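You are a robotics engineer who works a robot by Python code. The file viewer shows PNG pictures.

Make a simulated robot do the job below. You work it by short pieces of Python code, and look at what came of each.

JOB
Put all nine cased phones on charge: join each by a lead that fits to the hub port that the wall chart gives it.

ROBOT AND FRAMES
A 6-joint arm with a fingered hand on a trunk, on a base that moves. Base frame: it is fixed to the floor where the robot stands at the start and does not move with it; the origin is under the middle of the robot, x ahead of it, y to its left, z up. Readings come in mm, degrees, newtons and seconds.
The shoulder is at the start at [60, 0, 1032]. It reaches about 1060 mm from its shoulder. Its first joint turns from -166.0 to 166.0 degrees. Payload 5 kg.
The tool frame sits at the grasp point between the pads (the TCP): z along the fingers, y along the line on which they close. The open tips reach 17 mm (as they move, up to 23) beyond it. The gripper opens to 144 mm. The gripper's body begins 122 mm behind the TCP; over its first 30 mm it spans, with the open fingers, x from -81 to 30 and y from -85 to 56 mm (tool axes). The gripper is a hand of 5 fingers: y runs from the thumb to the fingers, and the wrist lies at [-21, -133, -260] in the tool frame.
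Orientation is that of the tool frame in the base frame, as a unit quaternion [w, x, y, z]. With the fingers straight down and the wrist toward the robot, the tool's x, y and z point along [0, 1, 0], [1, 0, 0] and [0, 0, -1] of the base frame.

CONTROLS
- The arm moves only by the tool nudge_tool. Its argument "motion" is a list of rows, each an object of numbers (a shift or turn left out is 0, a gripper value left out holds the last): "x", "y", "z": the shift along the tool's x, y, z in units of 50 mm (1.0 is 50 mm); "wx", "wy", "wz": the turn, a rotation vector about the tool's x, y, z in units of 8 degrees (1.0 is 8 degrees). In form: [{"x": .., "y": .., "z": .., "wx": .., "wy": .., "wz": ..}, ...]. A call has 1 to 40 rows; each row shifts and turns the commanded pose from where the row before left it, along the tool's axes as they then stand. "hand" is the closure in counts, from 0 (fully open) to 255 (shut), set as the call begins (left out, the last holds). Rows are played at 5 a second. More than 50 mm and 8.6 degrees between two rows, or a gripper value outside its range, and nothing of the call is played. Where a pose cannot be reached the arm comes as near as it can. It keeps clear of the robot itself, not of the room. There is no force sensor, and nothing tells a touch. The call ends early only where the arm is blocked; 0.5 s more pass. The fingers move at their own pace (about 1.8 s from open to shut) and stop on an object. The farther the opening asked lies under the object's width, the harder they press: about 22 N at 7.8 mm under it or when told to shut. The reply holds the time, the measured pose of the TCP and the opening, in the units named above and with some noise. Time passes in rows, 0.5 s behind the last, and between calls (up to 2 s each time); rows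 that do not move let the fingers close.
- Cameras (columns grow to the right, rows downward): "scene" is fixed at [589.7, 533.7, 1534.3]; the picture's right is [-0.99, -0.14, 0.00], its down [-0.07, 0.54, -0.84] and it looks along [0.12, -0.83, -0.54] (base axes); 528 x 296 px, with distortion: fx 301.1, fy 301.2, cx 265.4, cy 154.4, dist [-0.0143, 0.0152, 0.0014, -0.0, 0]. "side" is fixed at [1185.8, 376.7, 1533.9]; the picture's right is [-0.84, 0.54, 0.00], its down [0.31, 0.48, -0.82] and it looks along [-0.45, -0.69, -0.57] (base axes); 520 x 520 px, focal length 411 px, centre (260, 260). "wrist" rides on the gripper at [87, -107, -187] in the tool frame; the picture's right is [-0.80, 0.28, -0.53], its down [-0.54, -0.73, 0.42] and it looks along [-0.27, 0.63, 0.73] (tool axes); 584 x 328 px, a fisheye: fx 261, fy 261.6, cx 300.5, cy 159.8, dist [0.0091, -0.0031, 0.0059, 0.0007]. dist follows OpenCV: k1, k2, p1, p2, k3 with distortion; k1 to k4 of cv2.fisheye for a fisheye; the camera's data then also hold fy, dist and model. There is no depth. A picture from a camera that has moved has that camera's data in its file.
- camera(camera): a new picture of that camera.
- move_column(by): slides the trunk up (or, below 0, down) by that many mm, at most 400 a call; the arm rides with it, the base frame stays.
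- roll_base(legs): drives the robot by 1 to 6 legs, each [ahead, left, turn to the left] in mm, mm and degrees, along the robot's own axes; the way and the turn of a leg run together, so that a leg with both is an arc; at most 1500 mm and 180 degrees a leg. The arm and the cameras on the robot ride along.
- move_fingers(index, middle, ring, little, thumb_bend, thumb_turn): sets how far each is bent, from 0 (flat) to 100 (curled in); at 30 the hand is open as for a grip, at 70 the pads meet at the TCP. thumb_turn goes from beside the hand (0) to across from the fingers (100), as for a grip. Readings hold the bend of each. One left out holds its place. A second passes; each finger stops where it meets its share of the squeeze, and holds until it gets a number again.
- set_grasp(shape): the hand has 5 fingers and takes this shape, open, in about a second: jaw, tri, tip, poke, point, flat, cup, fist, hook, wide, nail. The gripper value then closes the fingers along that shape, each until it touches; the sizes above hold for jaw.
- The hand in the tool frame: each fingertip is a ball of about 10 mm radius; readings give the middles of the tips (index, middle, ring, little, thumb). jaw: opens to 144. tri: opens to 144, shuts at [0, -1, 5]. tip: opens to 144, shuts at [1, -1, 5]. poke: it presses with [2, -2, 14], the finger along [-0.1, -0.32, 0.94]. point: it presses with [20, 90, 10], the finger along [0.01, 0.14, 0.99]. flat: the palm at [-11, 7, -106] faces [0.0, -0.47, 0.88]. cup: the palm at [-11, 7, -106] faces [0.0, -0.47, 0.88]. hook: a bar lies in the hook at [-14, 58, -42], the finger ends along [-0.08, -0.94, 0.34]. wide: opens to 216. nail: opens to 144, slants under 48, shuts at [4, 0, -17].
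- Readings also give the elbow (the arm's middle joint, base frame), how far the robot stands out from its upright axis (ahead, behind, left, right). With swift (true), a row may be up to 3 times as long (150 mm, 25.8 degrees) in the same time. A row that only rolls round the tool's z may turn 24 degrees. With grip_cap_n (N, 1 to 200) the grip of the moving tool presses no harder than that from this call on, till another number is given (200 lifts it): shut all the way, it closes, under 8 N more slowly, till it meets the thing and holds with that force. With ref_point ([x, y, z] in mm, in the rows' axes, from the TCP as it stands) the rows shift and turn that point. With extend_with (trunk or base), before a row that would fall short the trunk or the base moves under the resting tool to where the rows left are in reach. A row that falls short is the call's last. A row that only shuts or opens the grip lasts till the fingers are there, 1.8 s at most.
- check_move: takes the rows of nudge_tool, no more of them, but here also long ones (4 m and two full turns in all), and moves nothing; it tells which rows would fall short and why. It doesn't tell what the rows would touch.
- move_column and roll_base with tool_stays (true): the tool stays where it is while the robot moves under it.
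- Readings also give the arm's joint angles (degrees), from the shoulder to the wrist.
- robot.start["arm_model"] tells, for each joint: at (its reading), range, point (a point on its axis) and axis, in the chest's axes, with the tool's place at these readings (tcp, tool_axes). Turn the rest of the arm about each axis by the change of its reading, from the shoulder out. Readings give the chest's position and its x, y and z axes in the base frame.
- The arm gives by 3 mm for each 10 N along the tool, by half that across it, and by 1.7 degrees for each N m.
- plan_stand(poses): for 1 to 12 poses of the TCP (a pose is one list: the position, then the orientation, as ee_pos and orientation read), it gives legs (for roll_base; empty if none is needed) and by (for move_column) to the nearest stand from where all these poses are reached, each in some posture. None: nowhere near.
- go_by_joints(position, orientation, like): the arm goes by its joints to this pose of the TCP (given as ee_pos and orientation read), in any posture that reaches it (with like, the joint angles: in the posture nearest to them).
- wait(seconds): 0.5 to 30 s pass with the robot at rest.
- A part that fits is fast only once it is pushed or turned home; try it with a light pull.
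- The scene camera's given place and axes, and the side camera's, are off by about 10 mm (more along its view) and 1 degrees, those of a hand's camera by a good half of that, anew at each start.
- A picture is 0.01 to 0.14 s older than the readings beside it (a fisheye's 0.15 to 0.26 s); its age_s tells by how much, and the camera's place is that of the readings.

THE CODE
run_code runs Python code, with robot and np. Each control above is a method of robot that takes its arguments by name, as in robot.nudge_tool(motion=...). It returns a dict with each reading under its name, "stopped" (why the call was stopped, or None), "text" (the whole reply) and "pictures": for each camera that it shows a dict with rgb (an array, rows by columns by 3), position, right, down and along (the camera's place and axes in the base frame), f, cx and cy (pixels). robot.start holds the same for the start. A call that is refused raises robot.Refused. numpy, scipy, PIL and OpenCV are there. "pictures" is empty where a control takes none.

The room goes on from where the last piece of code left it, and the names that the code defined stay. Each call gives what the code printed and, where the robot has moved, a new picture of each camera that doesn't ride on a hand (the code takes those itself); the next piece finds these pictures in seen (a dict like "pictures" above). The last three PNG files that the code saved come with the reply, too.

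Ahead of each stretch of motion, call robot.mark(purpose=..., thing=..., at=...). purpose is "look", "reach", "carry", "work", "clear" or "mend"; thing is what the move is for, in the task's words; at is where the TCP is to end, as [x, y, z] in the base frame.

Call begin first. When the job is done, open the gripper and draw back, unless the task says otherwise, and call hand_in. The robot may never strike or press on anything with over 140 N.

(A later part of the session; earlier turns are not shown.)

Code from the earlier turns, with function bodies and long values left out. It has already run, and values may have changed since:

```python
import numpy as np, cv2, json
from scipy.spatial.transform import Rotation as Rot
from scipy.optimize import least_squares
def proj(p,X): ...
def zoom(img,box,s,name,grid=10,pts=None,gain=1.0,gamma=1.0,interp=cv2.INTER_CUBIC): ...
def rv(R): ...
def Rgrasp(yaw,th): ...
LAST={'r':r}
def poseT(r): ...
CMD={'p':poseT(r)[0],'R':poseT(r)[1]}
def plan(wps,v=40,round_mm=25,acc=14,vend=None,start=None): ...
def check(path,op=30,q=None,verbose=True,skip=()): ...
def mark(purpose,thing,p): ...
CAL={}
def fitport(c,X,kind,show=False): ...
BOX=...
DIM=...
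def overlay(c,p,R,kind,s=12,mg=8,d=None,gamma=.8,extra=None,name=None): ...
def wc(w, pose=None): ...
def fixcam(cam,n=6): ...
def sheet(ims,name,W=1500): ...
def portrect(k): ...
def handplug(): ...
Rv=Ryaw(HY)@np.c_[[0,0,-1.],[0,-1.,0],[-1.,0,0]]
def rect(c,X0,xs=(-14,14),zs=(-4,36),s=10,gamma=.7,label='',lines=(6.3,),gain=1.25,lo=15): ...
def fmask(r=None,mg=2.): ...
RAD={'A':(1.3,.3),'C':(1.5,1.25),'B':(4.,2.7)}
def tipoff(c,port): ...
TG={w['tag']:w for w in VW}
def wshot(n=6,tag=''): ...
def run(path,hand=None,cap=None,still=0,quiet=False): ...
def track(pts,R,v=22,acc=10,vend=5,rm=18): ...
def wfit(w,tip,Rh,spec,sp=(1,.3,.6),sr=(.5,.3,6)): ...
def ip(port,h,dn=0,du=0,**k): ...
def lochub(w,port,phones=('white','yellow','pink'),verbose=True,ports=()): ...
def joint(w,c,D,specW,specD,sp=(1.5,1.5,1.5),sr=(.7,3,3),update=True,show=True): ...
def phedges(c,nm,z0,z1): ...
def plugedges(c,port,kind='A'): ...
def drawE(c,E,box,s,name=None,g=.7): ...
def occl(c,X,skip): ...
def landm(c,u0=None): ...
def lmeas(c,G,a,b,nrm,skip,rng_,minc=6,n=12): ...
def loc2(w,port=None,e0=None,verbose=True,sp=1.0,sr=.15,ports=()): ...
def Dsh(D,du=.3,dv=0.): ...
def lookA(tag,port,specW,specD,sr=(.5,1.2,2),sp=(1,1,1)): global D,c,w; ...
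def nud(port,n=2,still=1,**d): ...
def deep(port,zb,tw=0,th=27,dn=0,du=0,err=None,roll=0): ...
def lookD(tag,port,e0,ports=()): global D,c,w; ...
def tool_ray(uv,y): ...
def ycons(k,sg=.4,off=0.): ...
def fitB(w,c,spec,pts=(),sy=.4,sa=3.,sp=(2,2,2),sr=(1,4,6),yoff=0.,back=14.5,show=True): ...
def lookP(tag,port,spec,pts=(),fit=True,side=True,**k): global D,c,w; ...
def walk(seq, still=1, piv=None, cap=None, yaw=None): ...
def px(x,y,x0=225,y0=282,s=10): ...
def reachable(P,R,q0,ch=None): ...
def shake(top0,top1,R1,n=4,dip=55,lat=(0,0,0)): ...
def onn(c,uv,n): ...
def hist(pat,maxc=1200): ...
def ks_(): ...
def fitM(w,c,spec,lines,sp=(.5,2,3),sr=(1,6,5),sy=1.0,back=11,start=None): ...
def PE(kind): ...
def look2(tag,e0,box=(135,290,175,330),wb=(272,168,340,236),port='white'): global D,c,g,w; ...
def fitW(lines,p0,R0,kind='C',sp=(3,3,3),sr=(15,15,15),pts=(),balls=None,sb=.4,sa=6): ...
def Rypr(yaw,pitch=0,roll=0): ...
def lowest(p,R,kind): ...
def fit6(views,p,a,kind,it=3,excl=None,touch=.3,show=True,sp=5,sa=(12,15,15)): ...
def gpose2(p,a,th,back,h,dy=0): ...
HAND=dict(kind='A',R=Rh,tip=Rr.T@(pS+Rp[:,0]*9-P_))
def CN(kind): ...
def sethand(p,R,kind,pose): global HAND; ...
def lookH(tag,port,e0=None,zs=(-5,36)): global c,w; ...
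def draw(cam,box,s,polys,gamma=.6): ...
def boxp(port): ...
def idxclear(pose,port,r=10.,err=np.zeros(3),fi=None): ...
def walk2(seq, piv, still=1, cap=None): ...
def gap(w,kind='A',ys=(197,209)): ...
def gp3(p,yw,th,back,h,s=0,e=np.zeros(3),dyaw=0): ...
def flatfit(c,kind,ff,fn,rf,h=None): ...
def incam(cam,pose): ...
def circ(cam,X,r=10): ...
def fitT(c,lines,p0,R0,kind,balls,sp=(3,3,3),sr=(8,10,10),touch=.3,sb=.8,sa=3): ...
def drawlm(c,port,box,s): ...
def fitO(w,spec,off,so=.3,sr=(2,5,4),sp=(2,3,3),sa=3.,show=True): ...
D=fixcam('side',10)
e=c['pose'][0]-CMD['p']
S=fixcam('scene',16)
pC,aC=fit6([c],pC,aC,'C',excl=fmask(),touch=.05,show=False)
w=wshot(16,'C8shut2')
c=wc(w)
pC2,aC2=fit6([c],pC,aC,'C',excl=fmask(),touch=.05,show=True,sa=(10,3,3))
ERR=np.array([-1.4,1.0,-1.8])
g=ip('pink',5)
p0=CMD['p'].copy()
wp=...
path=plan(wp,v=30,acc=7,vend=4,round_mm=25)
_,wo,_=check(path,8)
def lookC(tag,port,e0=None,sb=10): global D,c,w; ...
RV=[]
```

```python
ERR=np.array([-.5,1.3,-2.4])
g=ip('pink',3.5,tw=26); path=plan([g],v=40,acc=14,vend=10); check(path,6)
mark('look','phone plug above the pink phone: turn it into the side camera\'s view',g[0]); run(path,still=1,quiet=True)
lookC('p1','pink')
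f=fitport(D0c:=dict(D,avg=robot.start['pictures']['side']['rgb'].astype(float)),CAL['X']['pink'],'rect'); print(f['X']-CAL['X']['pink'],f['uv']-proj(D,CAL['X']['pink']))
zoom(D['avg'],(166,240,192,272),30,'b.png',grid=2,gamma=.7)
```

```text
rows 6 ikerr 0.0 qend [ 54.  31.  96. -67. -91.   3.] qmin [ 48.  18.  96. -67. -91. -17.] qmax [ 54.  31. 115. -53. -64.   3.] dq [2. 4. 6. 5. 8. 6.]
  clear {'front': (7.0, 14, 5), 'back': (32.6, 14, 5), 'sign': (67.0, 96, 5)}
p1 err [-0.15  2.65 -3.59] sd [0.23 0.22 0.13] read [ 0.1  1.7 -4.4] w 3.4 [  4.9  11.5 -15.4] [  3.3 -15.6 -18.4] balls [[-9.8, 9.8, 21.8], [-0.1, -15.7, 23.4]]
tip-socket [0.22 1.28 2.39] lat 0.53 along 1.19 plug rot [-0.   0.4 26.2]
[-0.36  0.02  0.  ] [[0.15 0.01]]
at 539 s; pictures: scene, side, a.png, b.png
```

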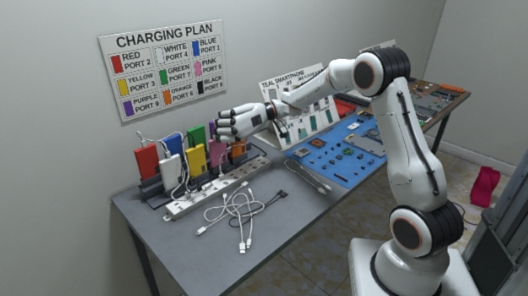

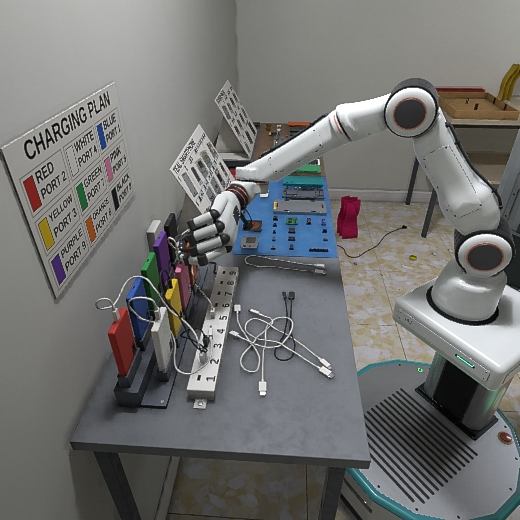

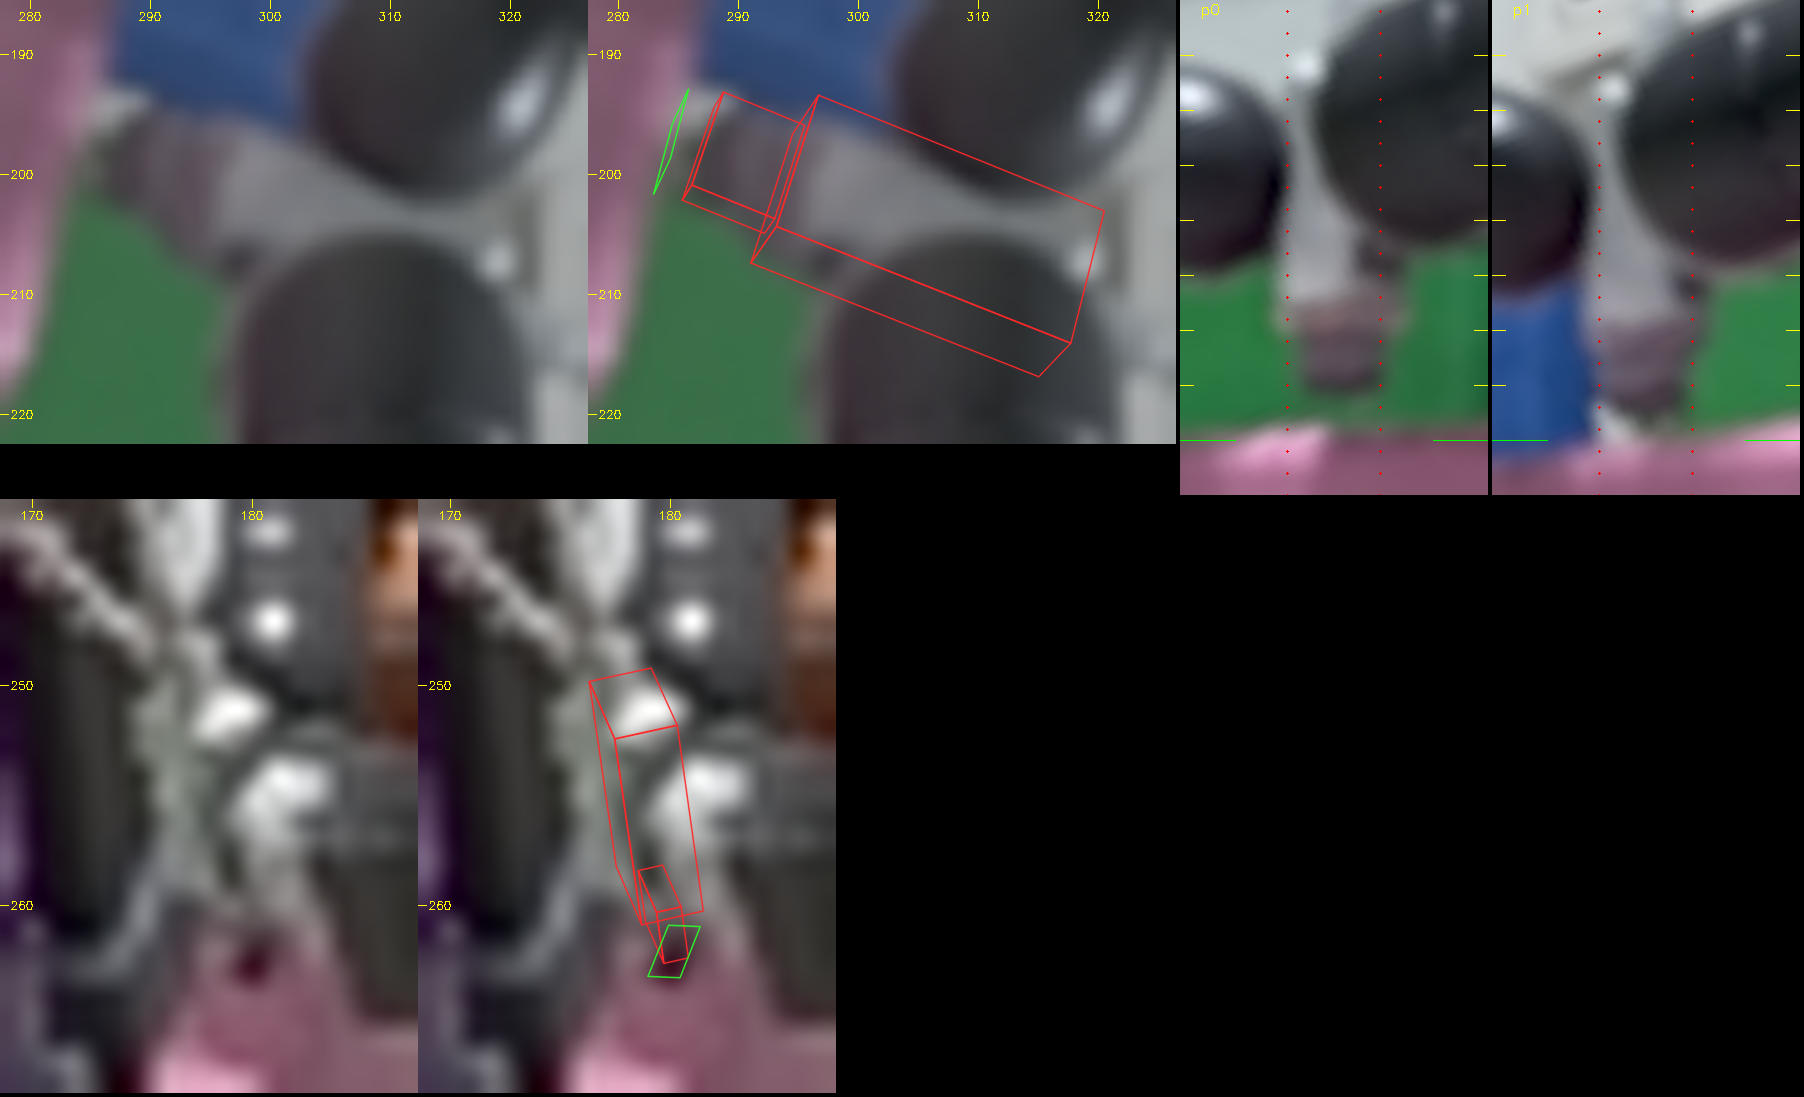

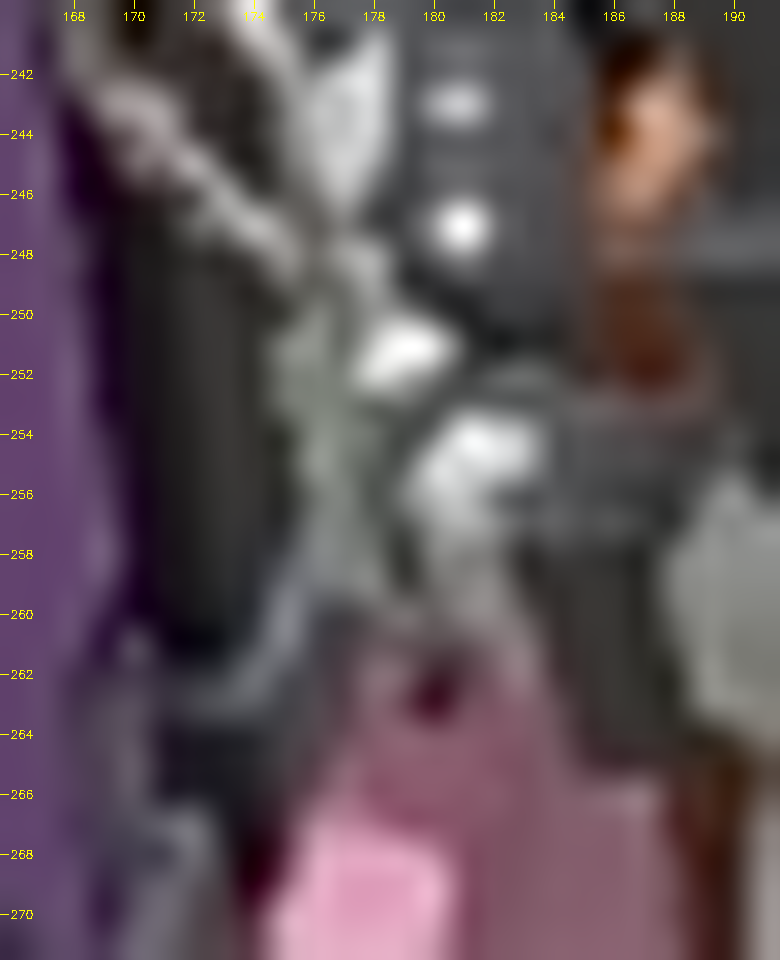

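```python
P_,Rr=c['pose']; ph,Rh=handplug(); ft=np.array(LAST['r']['fingertips']); B=ft[[0,4]]@Rr.T+P_; pc=PE('C')
lum=D['avg']@np.array([.3,.59,.11]); print('   ',np.arange(173,184)); 
for y in range(248,265): print(y,lum[y,173:184].round().astype(int))
Ld,Wd,Hd=23.2,5.8,3.25; Ds=dict(D); Ds['cx']=D['cx']+.1
L=[(c,*pc['far'],(297,194.9),.4),(c,*pc['far'],(302,197.2),.4),(c,*pc['near'],(293,208),.5),(c,*pc['mfar'],(291,195),.4),(c,*pc['mnear'],(288,204),.4),(c,(6.5,-4,0),(6.5,4,0),(286.5,198),.3),(c,*pc['ax'],(322,212),1.),
   (Ds,(-Ld,Wd-.5,-Hd+.3),(0,Wd-.5,-Hd+.3),(174.7,251.5),.3),(Ds,(-Ld,Wd-.5,-Hd+.3),(0,Wd-.5,-Hd+.3),(175.8,257.5),.4),(Ds,(-Ld,-Wd+.4,-Hd+.4),(0,-Wd+.4,-Hd+.4),(177.3,253.5),.3),(Ds,(-Ld,-Wd+.4,-Hd+.4),(0,-Wd+.4,-Hd+.4),(178.3,258.8),.3),(Ds,*pc['rb'],(178,252.7),.4),(Ds,*pc['rb'],(180.5,251.7),.4),(Ds,*pc['fr'],(180.6,250.8),.4)]
p_,R_=fitW(L,P_+Rr@ph,Rr@Rh,'C',sp=(4,4,4),sr=(8,12,20),balls=B,sb=1.,sa=25)
print('tip',(p_+6.5*R_[:,0]-CAL['X']['pink']).round(1),'rot',np.degrees(rv(R_@Rv.T)).round(1),'balls',((B-p_)@R_).round(1))
sheet([overlay(c,p_,R_,'C',s=12,mg=7,extra=[portrect('pink')]),overlay(Ds,p_,R_,'C',s=22,mg=7,extra=[portrect('pink'),circ(D,B[0]),circ(D,B[1])])],'a.png',1900)
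```

```text
[173 174 175 176 177 178 179 180 181 182 183]
248 [ 27  62 118  76 127 133  42  69 117  57  49]
249 [ 24  23  65  61  82 128  35  24  37  39  39]
250 [ 28  21  35  94  73 118 117  53  16  28  32]
251 [ 30  29  92 114  76 177 254 197  48  13  22]
252 [ 30  27  81  96 102 196 159  97  40  57  72]
253 [30 28 74 96 89 71 73 49 74 68 56]
254 [ 29  25  31 102  97  74  43  89 221 198 148]
255 [ 29  26  32 113  89  60  65 189 197 198 142]
256 [ 27  27  23  77  95  51  94 162 171  95  55]
257 [ 26  25  26  88  90  62  53 117 148 109  59]
258 [23 24 45 96 93 78 29 95 96 80 25]
259 [20 26 75 82 86 95 39 72 97 99 33]
260 [ 14  30 100  53  39  64  81  64  96 102  61]
261 [12 48 90 42 38 58 57 48 54 82 88]
262 [37 77 53 42 42 83 68 23 38 70 94]
263 [53 56 39 46 44 76 49 17 52 66 76]
264 [16 23 38 45 54 72 79 66 72 70 69]
v [ 2.2  2.1  0.   0.8 -0.5 18.1] sd [0.5 0.8 0.3 2.3 2.1 3.3] res [ 0.7  0.  -0.1  0.3 -0.9  0.3  0.3  1.2  0.2  0.9 -0.1 -0.4 -0.4  3.  -0.7 -0.9  0.1]
tip [2.4 3.5 2.4] rot [ 0.6 -0.2 44.4] balls [[-12.9 -13.2   4.4]
 [-14.7  11.9  15. ]]
at 539 s; pictures: a.png
```

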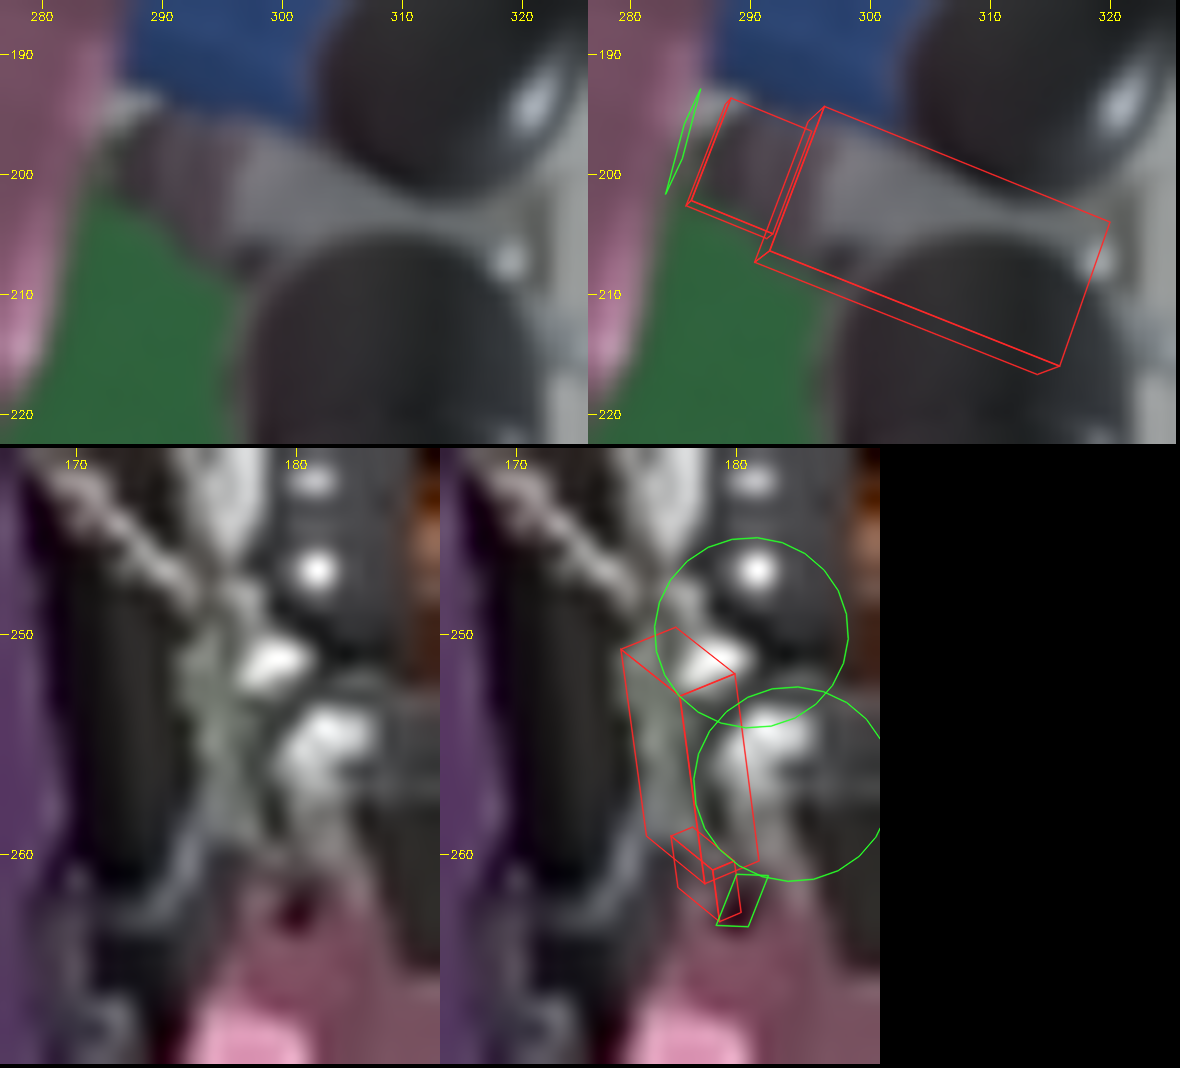

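```python
def fitK(lines,p0,R0,kind,B,sp=(4,4,4),sr=(8,12,20),rr=(10.6,11.6),sb=.7):
    un=lambda v:(p0+v[:3],Rot.from_rotvec(np.radians(v[3:])).as_matrix()@R0); d=DIM[kind]; r0=RAD[kind][0]
    def res(v):
        p,R=un(v); r=[]
        for cam,a,b,uv,sg in lines:
            A,B_=proj(cam,p+np.array([a,b],float)@R.T); t=(B_-A)/np.hypot(*(B_-A)); dd=np.array(uv)-A; r.append((t[0]*dd[1]-t[1]*dd[0])/sg)
        q=np.abs((B-p)@R)[:,1:]; r+=list((np.linalg.norm(np.maximum(0,q-[d['W']/2-r0,d['H']/2-r0]),axis=1)-rr)/sb)
        return np.r_[r,v[:3]/sp,v[3:]/sr]
    so=least_squares(res,np.zeros(6)+1e-3,loss='soft_l1'); p,R=un(so.x)
    print('v',so.x.round(1),'sd',np.sqrt(np.diag(np.linalg.inv(so.jac.T@so.jac))).round(1),'res',so.fun[:-6].round(1)); return p,R
L2=L[:7]+[(Ds,(-Ld,Wd-.5,-Hd+.3),(0,Wd-.5,-Hd+.3),(175.7,254.5),.4),(Ds,(-Ld,Wd-.5,-Hd+.3),(0,Wd-.5,-Hd+.3),(175.9,257.3),.4),(Ds,(-Ld,-Wd+.4,-Hd+.4),(0,-Wd+.4,-Hd+.4),(177.3,252.3),.3),(Ds,*pc['rb'],(178,252.7),.4),(Ds,*pc['rb'],(180.3,251.7),.4),(Ds,*pc['fr'],(180.6,251),.4)]
p_,R_=fitK(L2,P_+Rr@ph,Rr@Rh,'C',B)
print('tip',(p_+6.5*R_[:,0]-CAL['X']['pink']).round(1),'rot',np.degrees(rv(R_@Rv.T)).round(1),'balls',((B-p_)@R_).round(1))
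sheet([overlay(c,p_,R_,'C',s=12,mg=7,extra=[portrect('pink')]),overlay(Ds,p_,R_,'C',s=22,mg=7,extra=[portrect('pink')])],'a.png',1900)
```

```text
v [ 1.3  0.8 -0.3  1.   0.4 14.8] sd [1.  1.5 0.3 4.2 4.  7.7] res [ 0.6  0.1  0.4  0.4 -0.8 -0.1  0.8  0.8  1.4  1.2 -0.7 -0.4  1.8 -1.6  2.9]
tip [1.5 2.2 2.1] rot [ 1.   0.6 41. ] balls [[-12.9 -13.6   3.7]
 [-14.9  12.1  12.9]]
at 539 s; pictures: a.png
```

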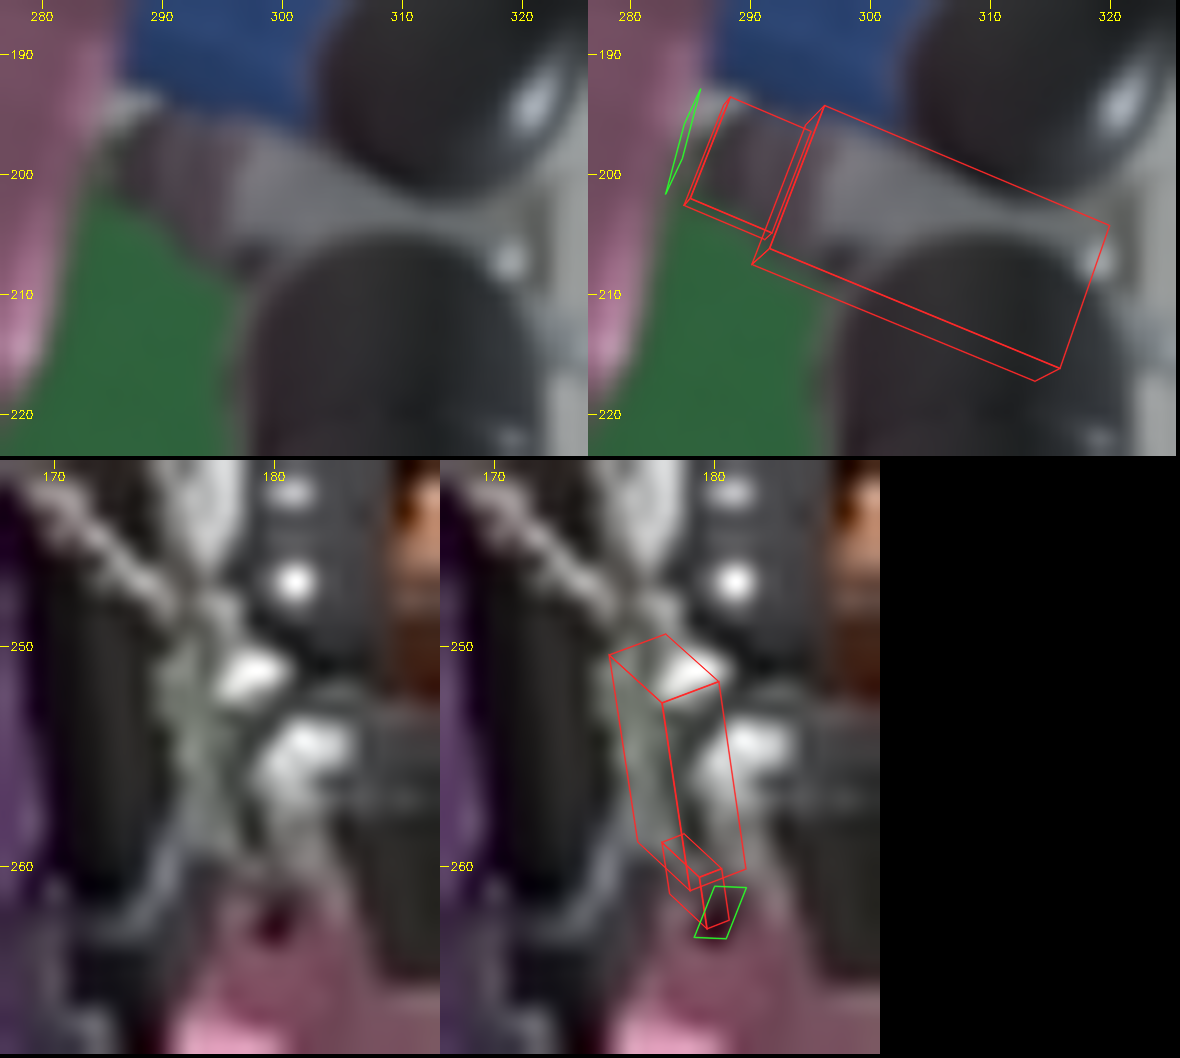

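```python
R_=Rot.from_rotvec(np.radians([0,0,-2.5])).as_matrix()@R_
HAND['R']=Rr.T@R_; HAND['tip']=Rr.T@(p_+6.5*R_[:,0]-P_); print(HAND['tip'])
ERR=np.array([-.6,1.0,-2.4]); CAL['X']['pink']=CAL['X']['pink']+[-.15,0,0]
g=ip('pink',1.3); path=plan([g],v=40,acc=14,vend=8); check(path,6)
mark('carry','phone plug to the pink phone',ip('pink',0)[0]); run(path,still=1,quiet=True)
lookC('p2','pink')
```

```text
[21.66 -0.96 -3.57]
rows 8 ikerr 0.0 qend [ 40.  13. 122. -33. -48. -37.] qmin [ 40.  13.  98. -66. -88. -37.] qmax [ 54.  29. 122. -33. -48.   1.] dq [3. 4. 6. 8. 8. 7.]
  clear {'front': (6.6, 14, 2), 'back': (34.6, 14, 0)}
p2 err [ 0.32  1.39 -3.57] sd [0.25 0.12 0.15] read [-0.4  1.4 -5.9] w 2.8 [  4.9  11.5 -15.4] [  3.3 -15.6 -18.4] balls [[-3.5, 13.7, 19.7], [-11.4, -12.4, 21.7]]
tip-socket [0.76 0.32 0.19] lat 0.06 along 0.82 plug rot [0.1 0.4 0.6]
at 541 s; pictures: scene, side, a.png
```

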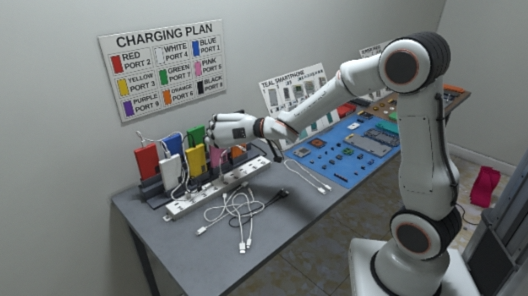

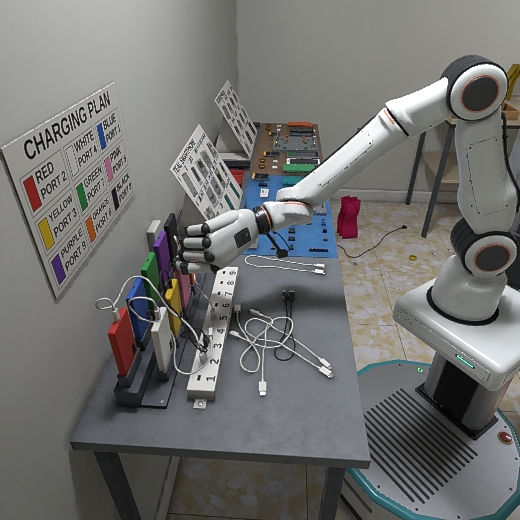

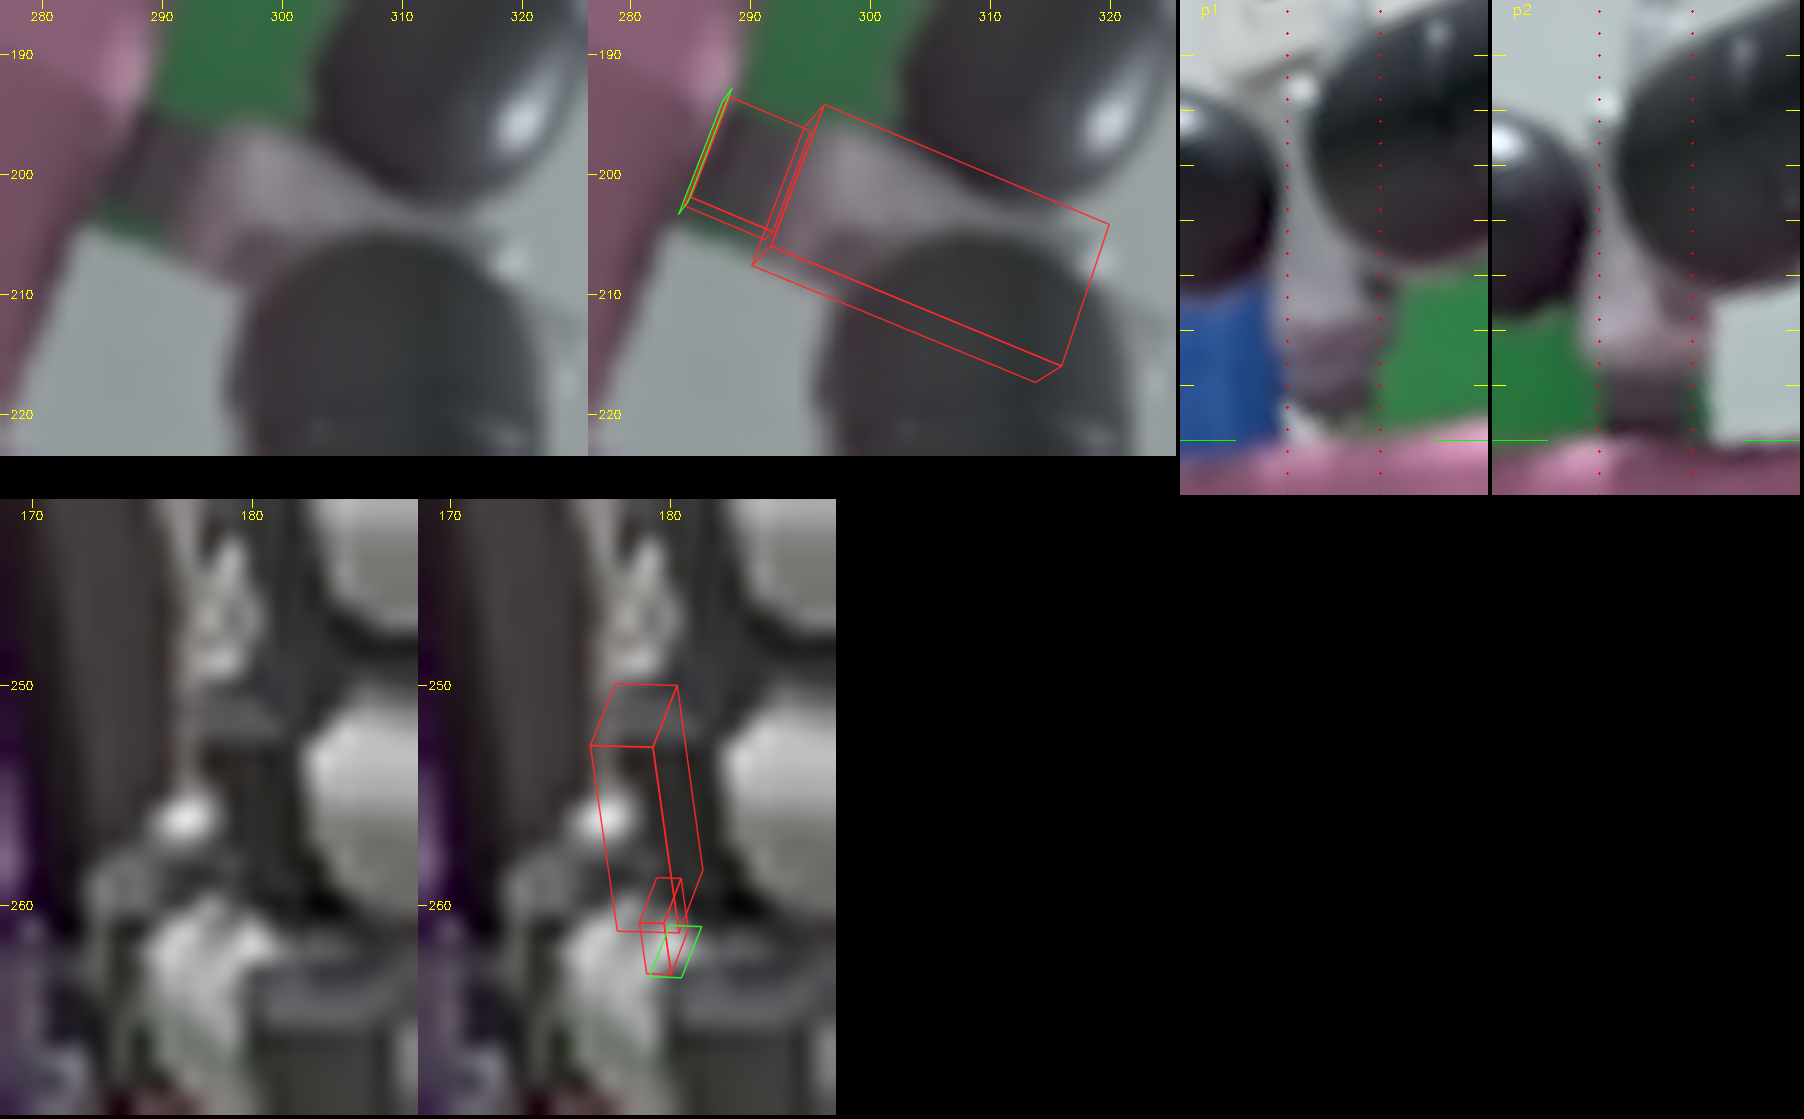

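```python
p0=CMD['p'].copy(); R0=CMD['R']
mark('work','phone plug into the pink phone',ip('pink',-6.5)[0])
run([(p0+d,R0) for d in np.array([[-.6,-.2,.8],[-1.3,-.4,.8],[-1.3,-.4,-.2],[-1.2,-.4,-1.4],[-1.2,-.4,-2.7]])],still=1,quiet=True)
lookC('p3','pink',[0,1.4,-2.5])
```

```text
p3 err [ 1.13  1.03 -1.64] sd [0.23 0.11 0.13] read [ 0.6  0.4 -2.3] w 2.3 [  4.9  11.5 -15.4] [  3.3 -15.6 -18.4] balls [[-3.7, 13.0, 18.9], [-11.8, -13.0, 20.9]]
tip-socket [ 0.41 -0.34 -0.58] lat -0.45 along 0.28 plug rot [0.2 0.3 0.2]
at 542 s; pictures: scene, side, a.png
```

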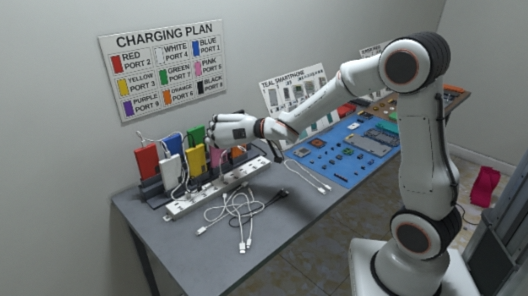

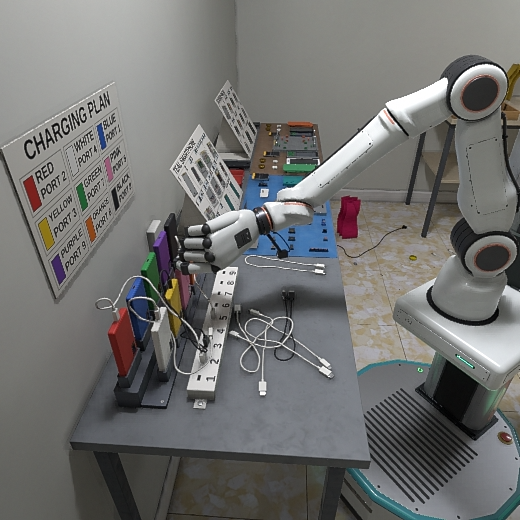

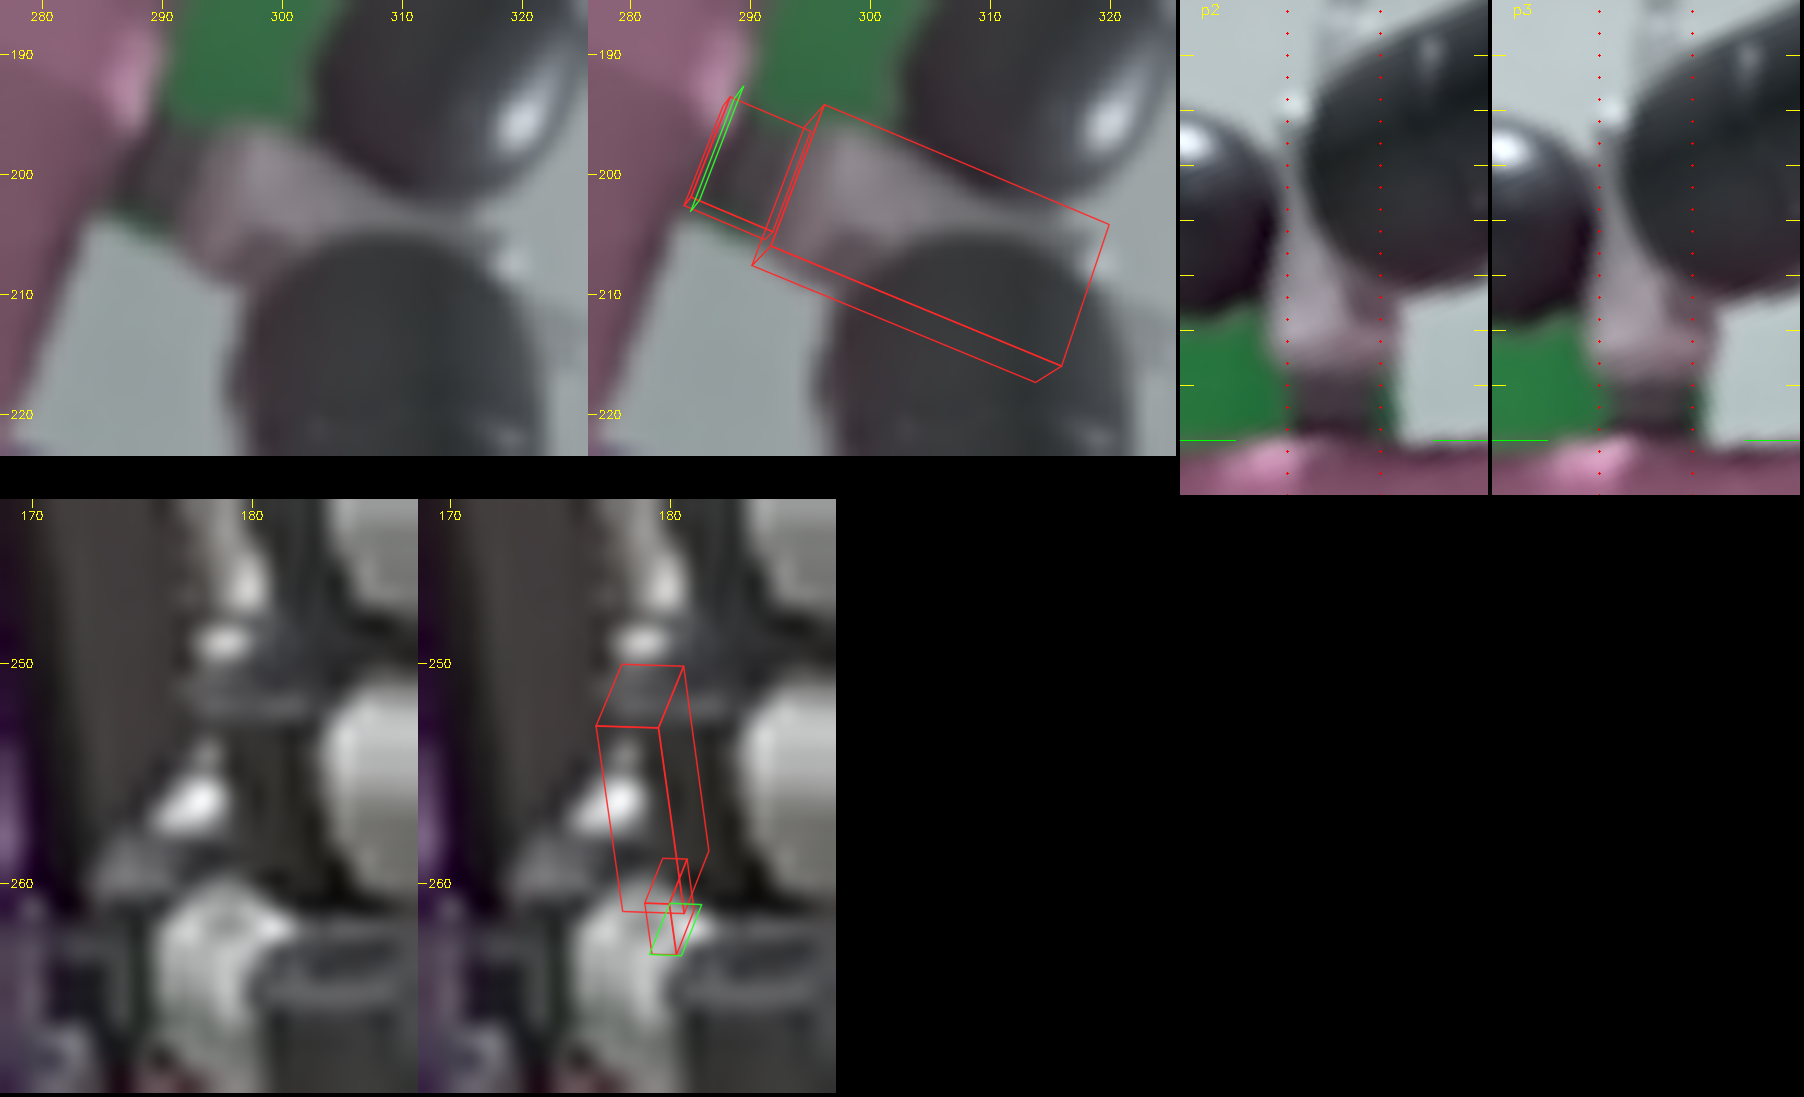

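```python
piv=CAL['X']['pink']-c['err']
walk([(0.3,4,0,-.3,0),(0.2,8,0,-.5,0),(0,4,0,-.6,0),(0,-1,0,-.6,0),(-.1,-5,0,-.6,0),(-.2,-1,0,-.6,0),(-.2,3,0,-.6,0)],piv=piv,still=1)
lookC('p4','pink',[.5,1.2,-2])
```

```text
p4 err [ 1.81  0.96 -2.5 ] sd [0.21 0.12 0.12] read [ 0.4  0.8 -3.9] w 2.7 [  4.9  11.5 -15.4] [  3.3 -15.6 -18.4] balls [[-4.1, 12.9, 17.9], [-11.3, -13.4, 19.8]]
tip-socket [ 0.53 -0.24 -1.64] lat -0.4 along 0.41 plug rot [0.2 0.3 2.3]
at 544 s; pictures: scene, side, a.png
```

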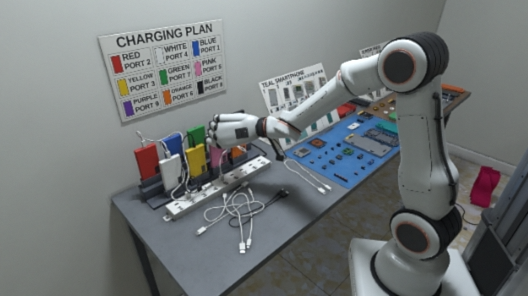

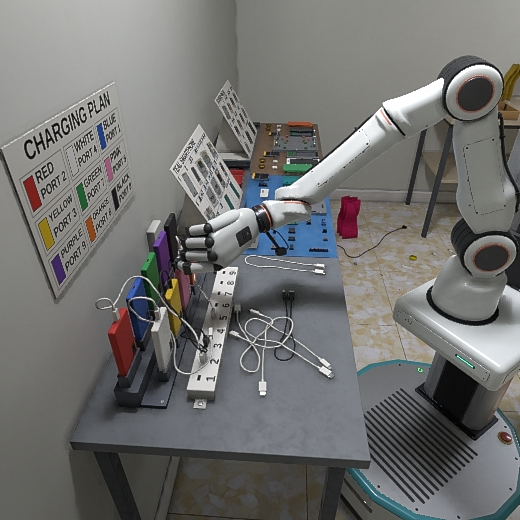

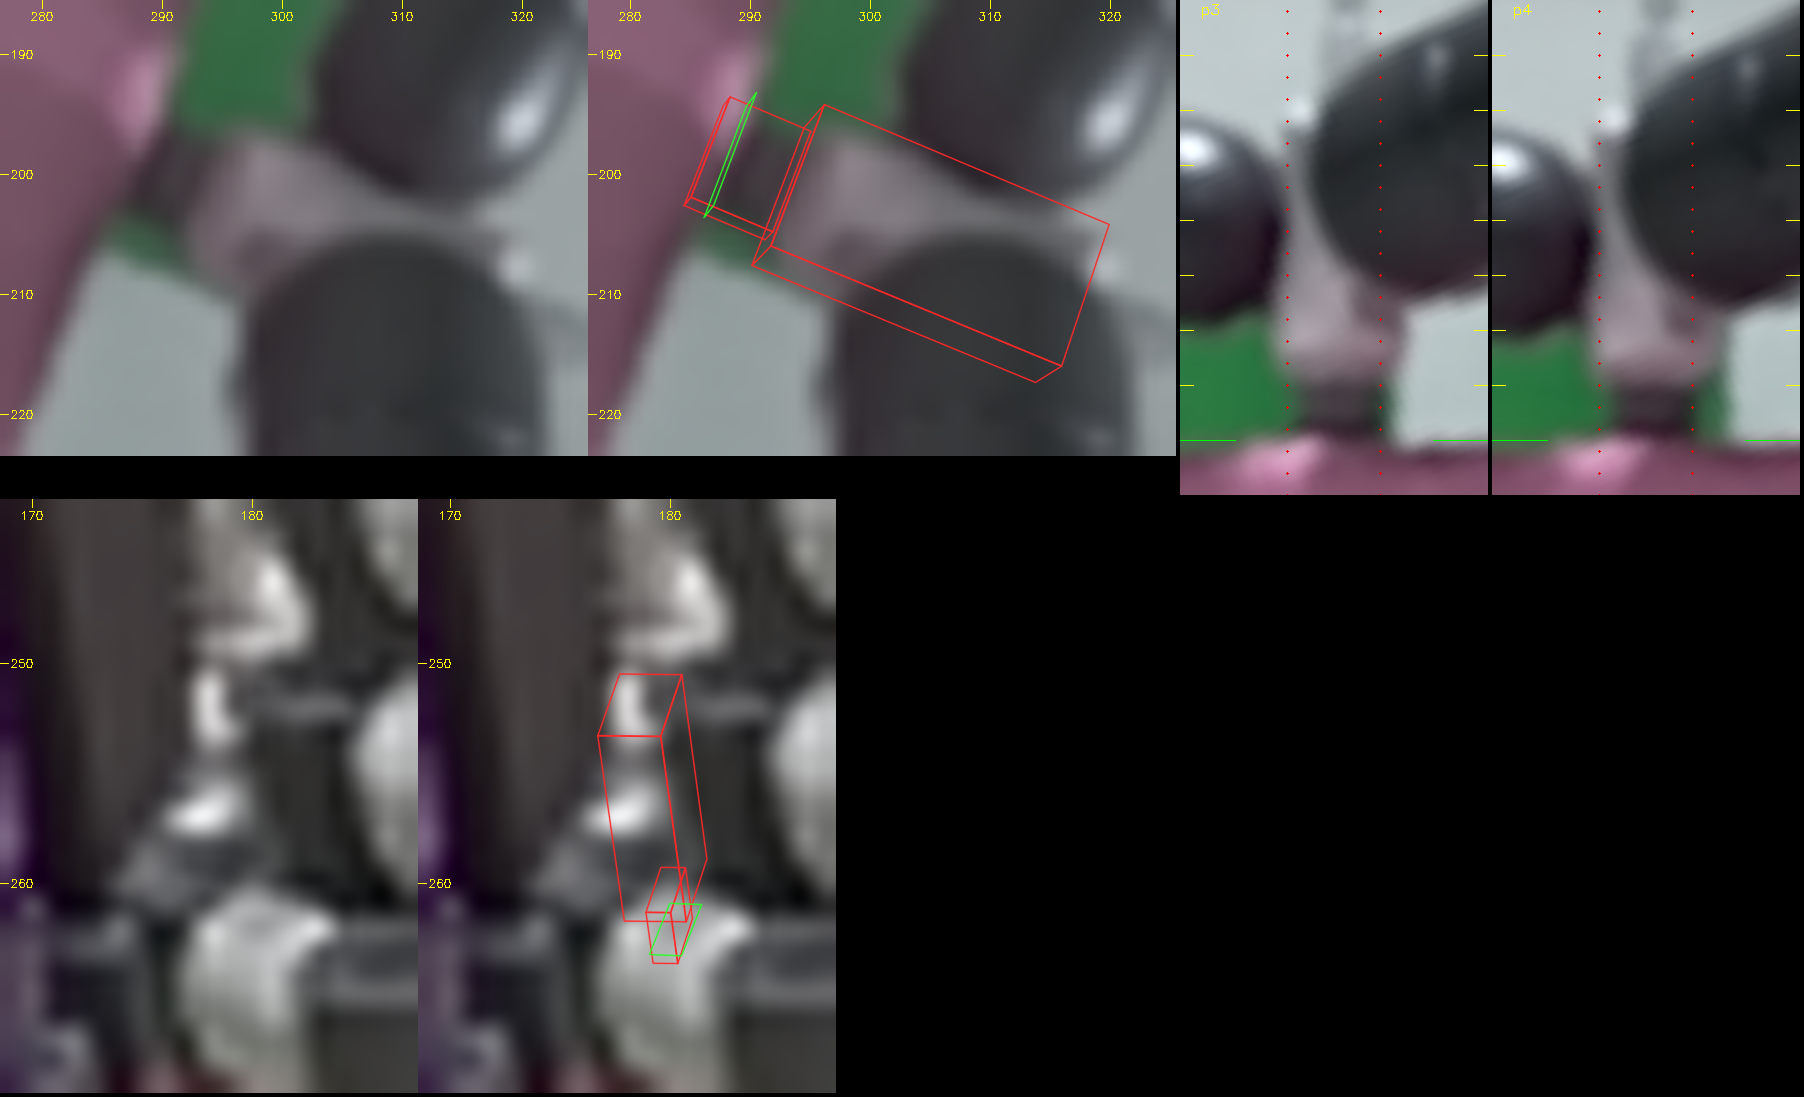

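```python
hist("'w(6|7|8|9|10|11|12|13|14|15|16|17|18|19|20)'",maxc=430)
ims=[]
for t in ['w5','w6','w7','w8','w9','w10','w11','w12','w13','w14','w15','w16','w17','w18','w19']:
    cc=loc2(TG[t],'white',verbose=False); ims.append(rect(cc,CAL['X']['white'],zs=(-4,34),xs=(-16,16),s=6,gain=1.4,label=t+' %.1f'%TG[t]['r']['gripper_width'],lines=(4.2,)))
sheet(ims,'a.png',1600)
```

```text
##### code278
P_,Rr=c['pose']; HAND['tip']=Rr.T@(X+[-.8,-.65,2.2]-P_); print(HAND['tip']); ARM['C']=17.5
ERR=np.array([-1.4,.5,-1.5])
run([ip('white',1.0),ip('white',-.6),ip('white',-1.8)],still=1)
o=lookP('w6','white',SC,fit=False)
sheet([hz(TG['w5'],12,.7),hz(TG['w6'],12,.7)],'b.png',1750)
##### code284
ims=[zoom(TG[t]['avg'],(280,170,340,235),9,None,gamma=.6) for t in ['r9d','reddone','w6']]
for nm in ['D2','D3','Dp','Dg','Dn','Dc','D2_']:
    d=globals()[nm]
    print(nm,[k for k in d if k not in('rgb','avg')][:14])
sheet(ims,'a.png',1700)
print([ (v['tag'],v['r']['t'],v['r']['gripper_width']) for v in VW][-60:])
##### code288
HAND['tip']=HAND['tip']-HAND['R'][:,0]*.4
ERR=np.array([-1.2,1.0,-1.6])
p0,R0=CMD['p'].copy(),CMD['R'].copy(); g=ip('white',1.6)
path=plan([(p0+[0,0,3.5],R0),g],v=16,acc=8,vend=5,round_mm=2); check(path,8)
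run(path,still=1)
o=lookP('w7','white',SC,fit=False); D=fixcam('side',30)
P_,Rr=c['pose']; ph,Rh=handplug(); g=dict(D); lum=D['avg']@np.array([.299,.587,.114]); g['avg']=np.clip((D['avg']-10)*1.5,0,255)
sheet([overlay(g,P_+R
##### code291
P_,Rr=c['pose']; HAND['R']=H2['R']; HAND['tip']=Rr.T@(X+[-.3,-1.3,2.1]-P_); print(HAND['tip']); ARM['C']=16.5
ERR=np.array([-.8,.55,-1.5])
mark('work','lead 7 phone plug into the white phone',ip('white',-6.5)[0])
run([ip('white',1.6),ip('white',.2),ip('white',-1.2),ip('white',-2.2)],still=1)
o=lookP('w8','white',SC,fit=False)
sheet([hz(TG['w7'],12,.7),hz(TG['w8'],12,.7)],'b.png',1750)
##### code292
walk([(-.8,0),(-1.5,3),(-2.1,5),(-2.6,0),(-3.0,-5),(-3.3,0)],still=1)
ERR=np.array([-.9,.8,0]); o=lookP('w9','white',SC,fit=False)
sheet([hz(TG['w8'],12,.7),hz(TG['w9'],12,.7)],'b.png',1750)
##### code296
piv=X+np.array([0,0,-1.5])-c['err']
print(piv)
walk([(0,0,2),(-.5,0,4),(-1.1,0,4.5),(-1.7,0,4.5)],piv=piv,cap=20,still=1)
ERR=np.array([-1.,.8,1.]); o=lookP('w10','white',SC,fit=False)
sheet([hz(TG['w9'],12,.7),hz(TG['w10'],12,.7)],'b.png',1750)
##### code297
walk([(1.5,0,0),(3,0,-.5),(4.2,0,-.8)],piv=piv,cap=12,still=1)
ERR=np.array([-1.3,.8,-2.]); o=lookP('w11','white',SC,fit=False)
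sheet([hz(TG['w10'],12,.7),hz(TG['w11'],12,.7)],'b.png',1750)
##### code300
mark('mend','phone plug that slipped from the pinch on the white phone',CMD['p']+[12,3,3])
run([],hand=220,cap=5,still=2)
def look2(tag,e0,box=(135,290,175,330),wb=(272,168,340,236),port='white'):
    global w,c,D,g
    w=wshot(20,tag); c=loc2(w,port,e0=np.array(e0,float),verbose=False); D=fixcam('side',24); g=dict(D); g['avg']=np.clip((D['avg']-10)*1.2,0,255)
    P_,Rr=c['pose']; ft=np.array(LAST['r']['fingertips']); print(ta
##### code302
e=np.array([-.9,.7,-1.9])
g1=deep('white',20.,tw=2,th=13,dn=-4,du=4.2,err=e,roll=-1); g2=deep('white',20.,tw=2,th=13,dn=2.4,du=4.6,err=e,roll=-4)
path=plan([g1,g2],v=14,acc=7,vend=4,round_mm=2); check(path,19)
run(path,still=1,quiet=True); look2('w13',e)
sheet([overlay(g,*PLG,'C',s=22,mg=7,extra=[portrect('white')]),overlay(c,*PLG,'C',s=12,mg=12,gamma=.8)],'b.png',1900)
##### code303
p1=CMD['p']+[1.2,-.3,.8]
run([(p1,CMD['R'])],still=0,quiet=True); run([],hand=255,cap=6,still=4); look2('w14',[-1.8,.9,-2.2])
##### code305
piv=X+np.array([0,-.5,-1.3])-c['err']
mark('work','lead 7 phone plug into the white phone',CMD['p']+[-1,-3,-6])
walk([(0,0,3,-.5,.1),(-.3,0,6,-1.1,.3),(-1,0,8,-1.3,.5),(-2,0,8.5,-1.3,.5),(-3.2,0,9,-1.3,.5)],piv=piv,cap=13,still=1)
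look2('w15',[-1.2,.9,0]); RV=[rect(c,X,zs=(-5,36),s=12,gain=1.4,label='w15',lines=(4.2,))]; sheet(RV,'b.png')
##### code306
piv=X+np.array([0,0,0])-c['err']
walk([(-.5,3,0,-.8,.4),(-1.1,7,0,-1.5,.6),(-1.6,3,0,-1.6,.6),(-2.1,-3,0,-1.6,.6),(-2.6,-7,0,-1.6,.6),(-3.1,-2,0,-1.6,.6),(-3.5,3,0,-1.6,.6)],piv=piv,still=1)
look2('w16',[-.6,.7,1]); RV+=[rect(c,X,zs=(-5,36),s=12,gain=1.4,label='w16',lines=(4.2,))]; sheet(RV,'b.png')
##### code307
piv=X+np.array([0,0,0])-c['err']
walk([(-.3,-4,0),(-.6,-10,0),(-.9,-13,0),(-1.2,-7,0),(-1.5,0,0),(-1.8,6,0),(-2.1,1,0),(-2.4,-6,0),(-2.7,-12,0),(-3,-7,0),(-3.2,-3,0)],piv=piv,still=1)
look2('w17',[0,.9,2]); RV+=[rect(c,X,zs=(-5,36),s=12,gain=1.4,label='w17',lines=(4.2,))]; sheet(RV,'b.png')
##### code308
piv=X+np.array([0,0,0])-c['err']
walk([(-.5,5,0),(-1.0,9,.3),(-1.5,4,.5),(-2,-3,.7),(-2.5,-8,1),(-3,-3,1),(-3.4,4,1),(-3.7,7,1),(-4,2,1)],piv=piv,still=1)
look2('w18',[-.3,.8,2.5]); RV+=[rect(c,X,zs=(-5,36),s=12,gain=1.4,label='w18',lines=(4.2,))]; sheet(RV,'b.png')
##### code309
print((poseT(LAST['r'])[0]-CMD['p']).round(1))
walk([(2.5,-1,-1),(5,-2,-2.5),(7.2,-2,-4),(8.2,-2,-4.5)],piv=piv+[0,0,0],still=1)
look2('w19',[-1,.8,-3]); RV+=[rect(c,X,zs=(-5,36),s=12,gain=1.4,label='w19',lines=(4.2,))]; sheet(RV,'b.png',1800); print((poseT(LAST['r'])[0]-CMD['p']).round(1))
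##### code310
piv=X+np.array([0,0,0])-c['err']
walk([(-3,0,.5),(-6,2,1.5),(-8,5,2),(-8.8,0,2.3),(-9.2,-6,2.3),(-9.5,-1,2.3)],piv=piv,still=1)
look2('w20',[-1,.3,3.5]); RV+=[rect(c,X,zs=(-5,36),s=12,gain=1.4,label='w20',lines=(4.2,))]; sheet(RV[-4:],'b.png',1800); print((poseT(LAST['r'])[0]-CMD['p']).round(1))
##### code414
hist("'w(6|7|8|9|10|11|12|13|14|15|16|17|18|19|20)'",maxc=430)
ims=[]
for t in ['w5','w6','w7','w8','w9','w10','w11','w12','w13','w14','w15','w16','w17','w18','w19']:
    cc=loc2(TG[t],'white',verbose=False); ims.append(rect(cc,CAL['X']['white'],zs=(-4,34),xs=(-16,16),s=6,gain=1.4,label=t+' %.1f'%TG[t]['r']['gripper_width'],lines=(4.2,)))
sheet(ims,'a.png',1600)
at 544 s; pictures: a.png
```

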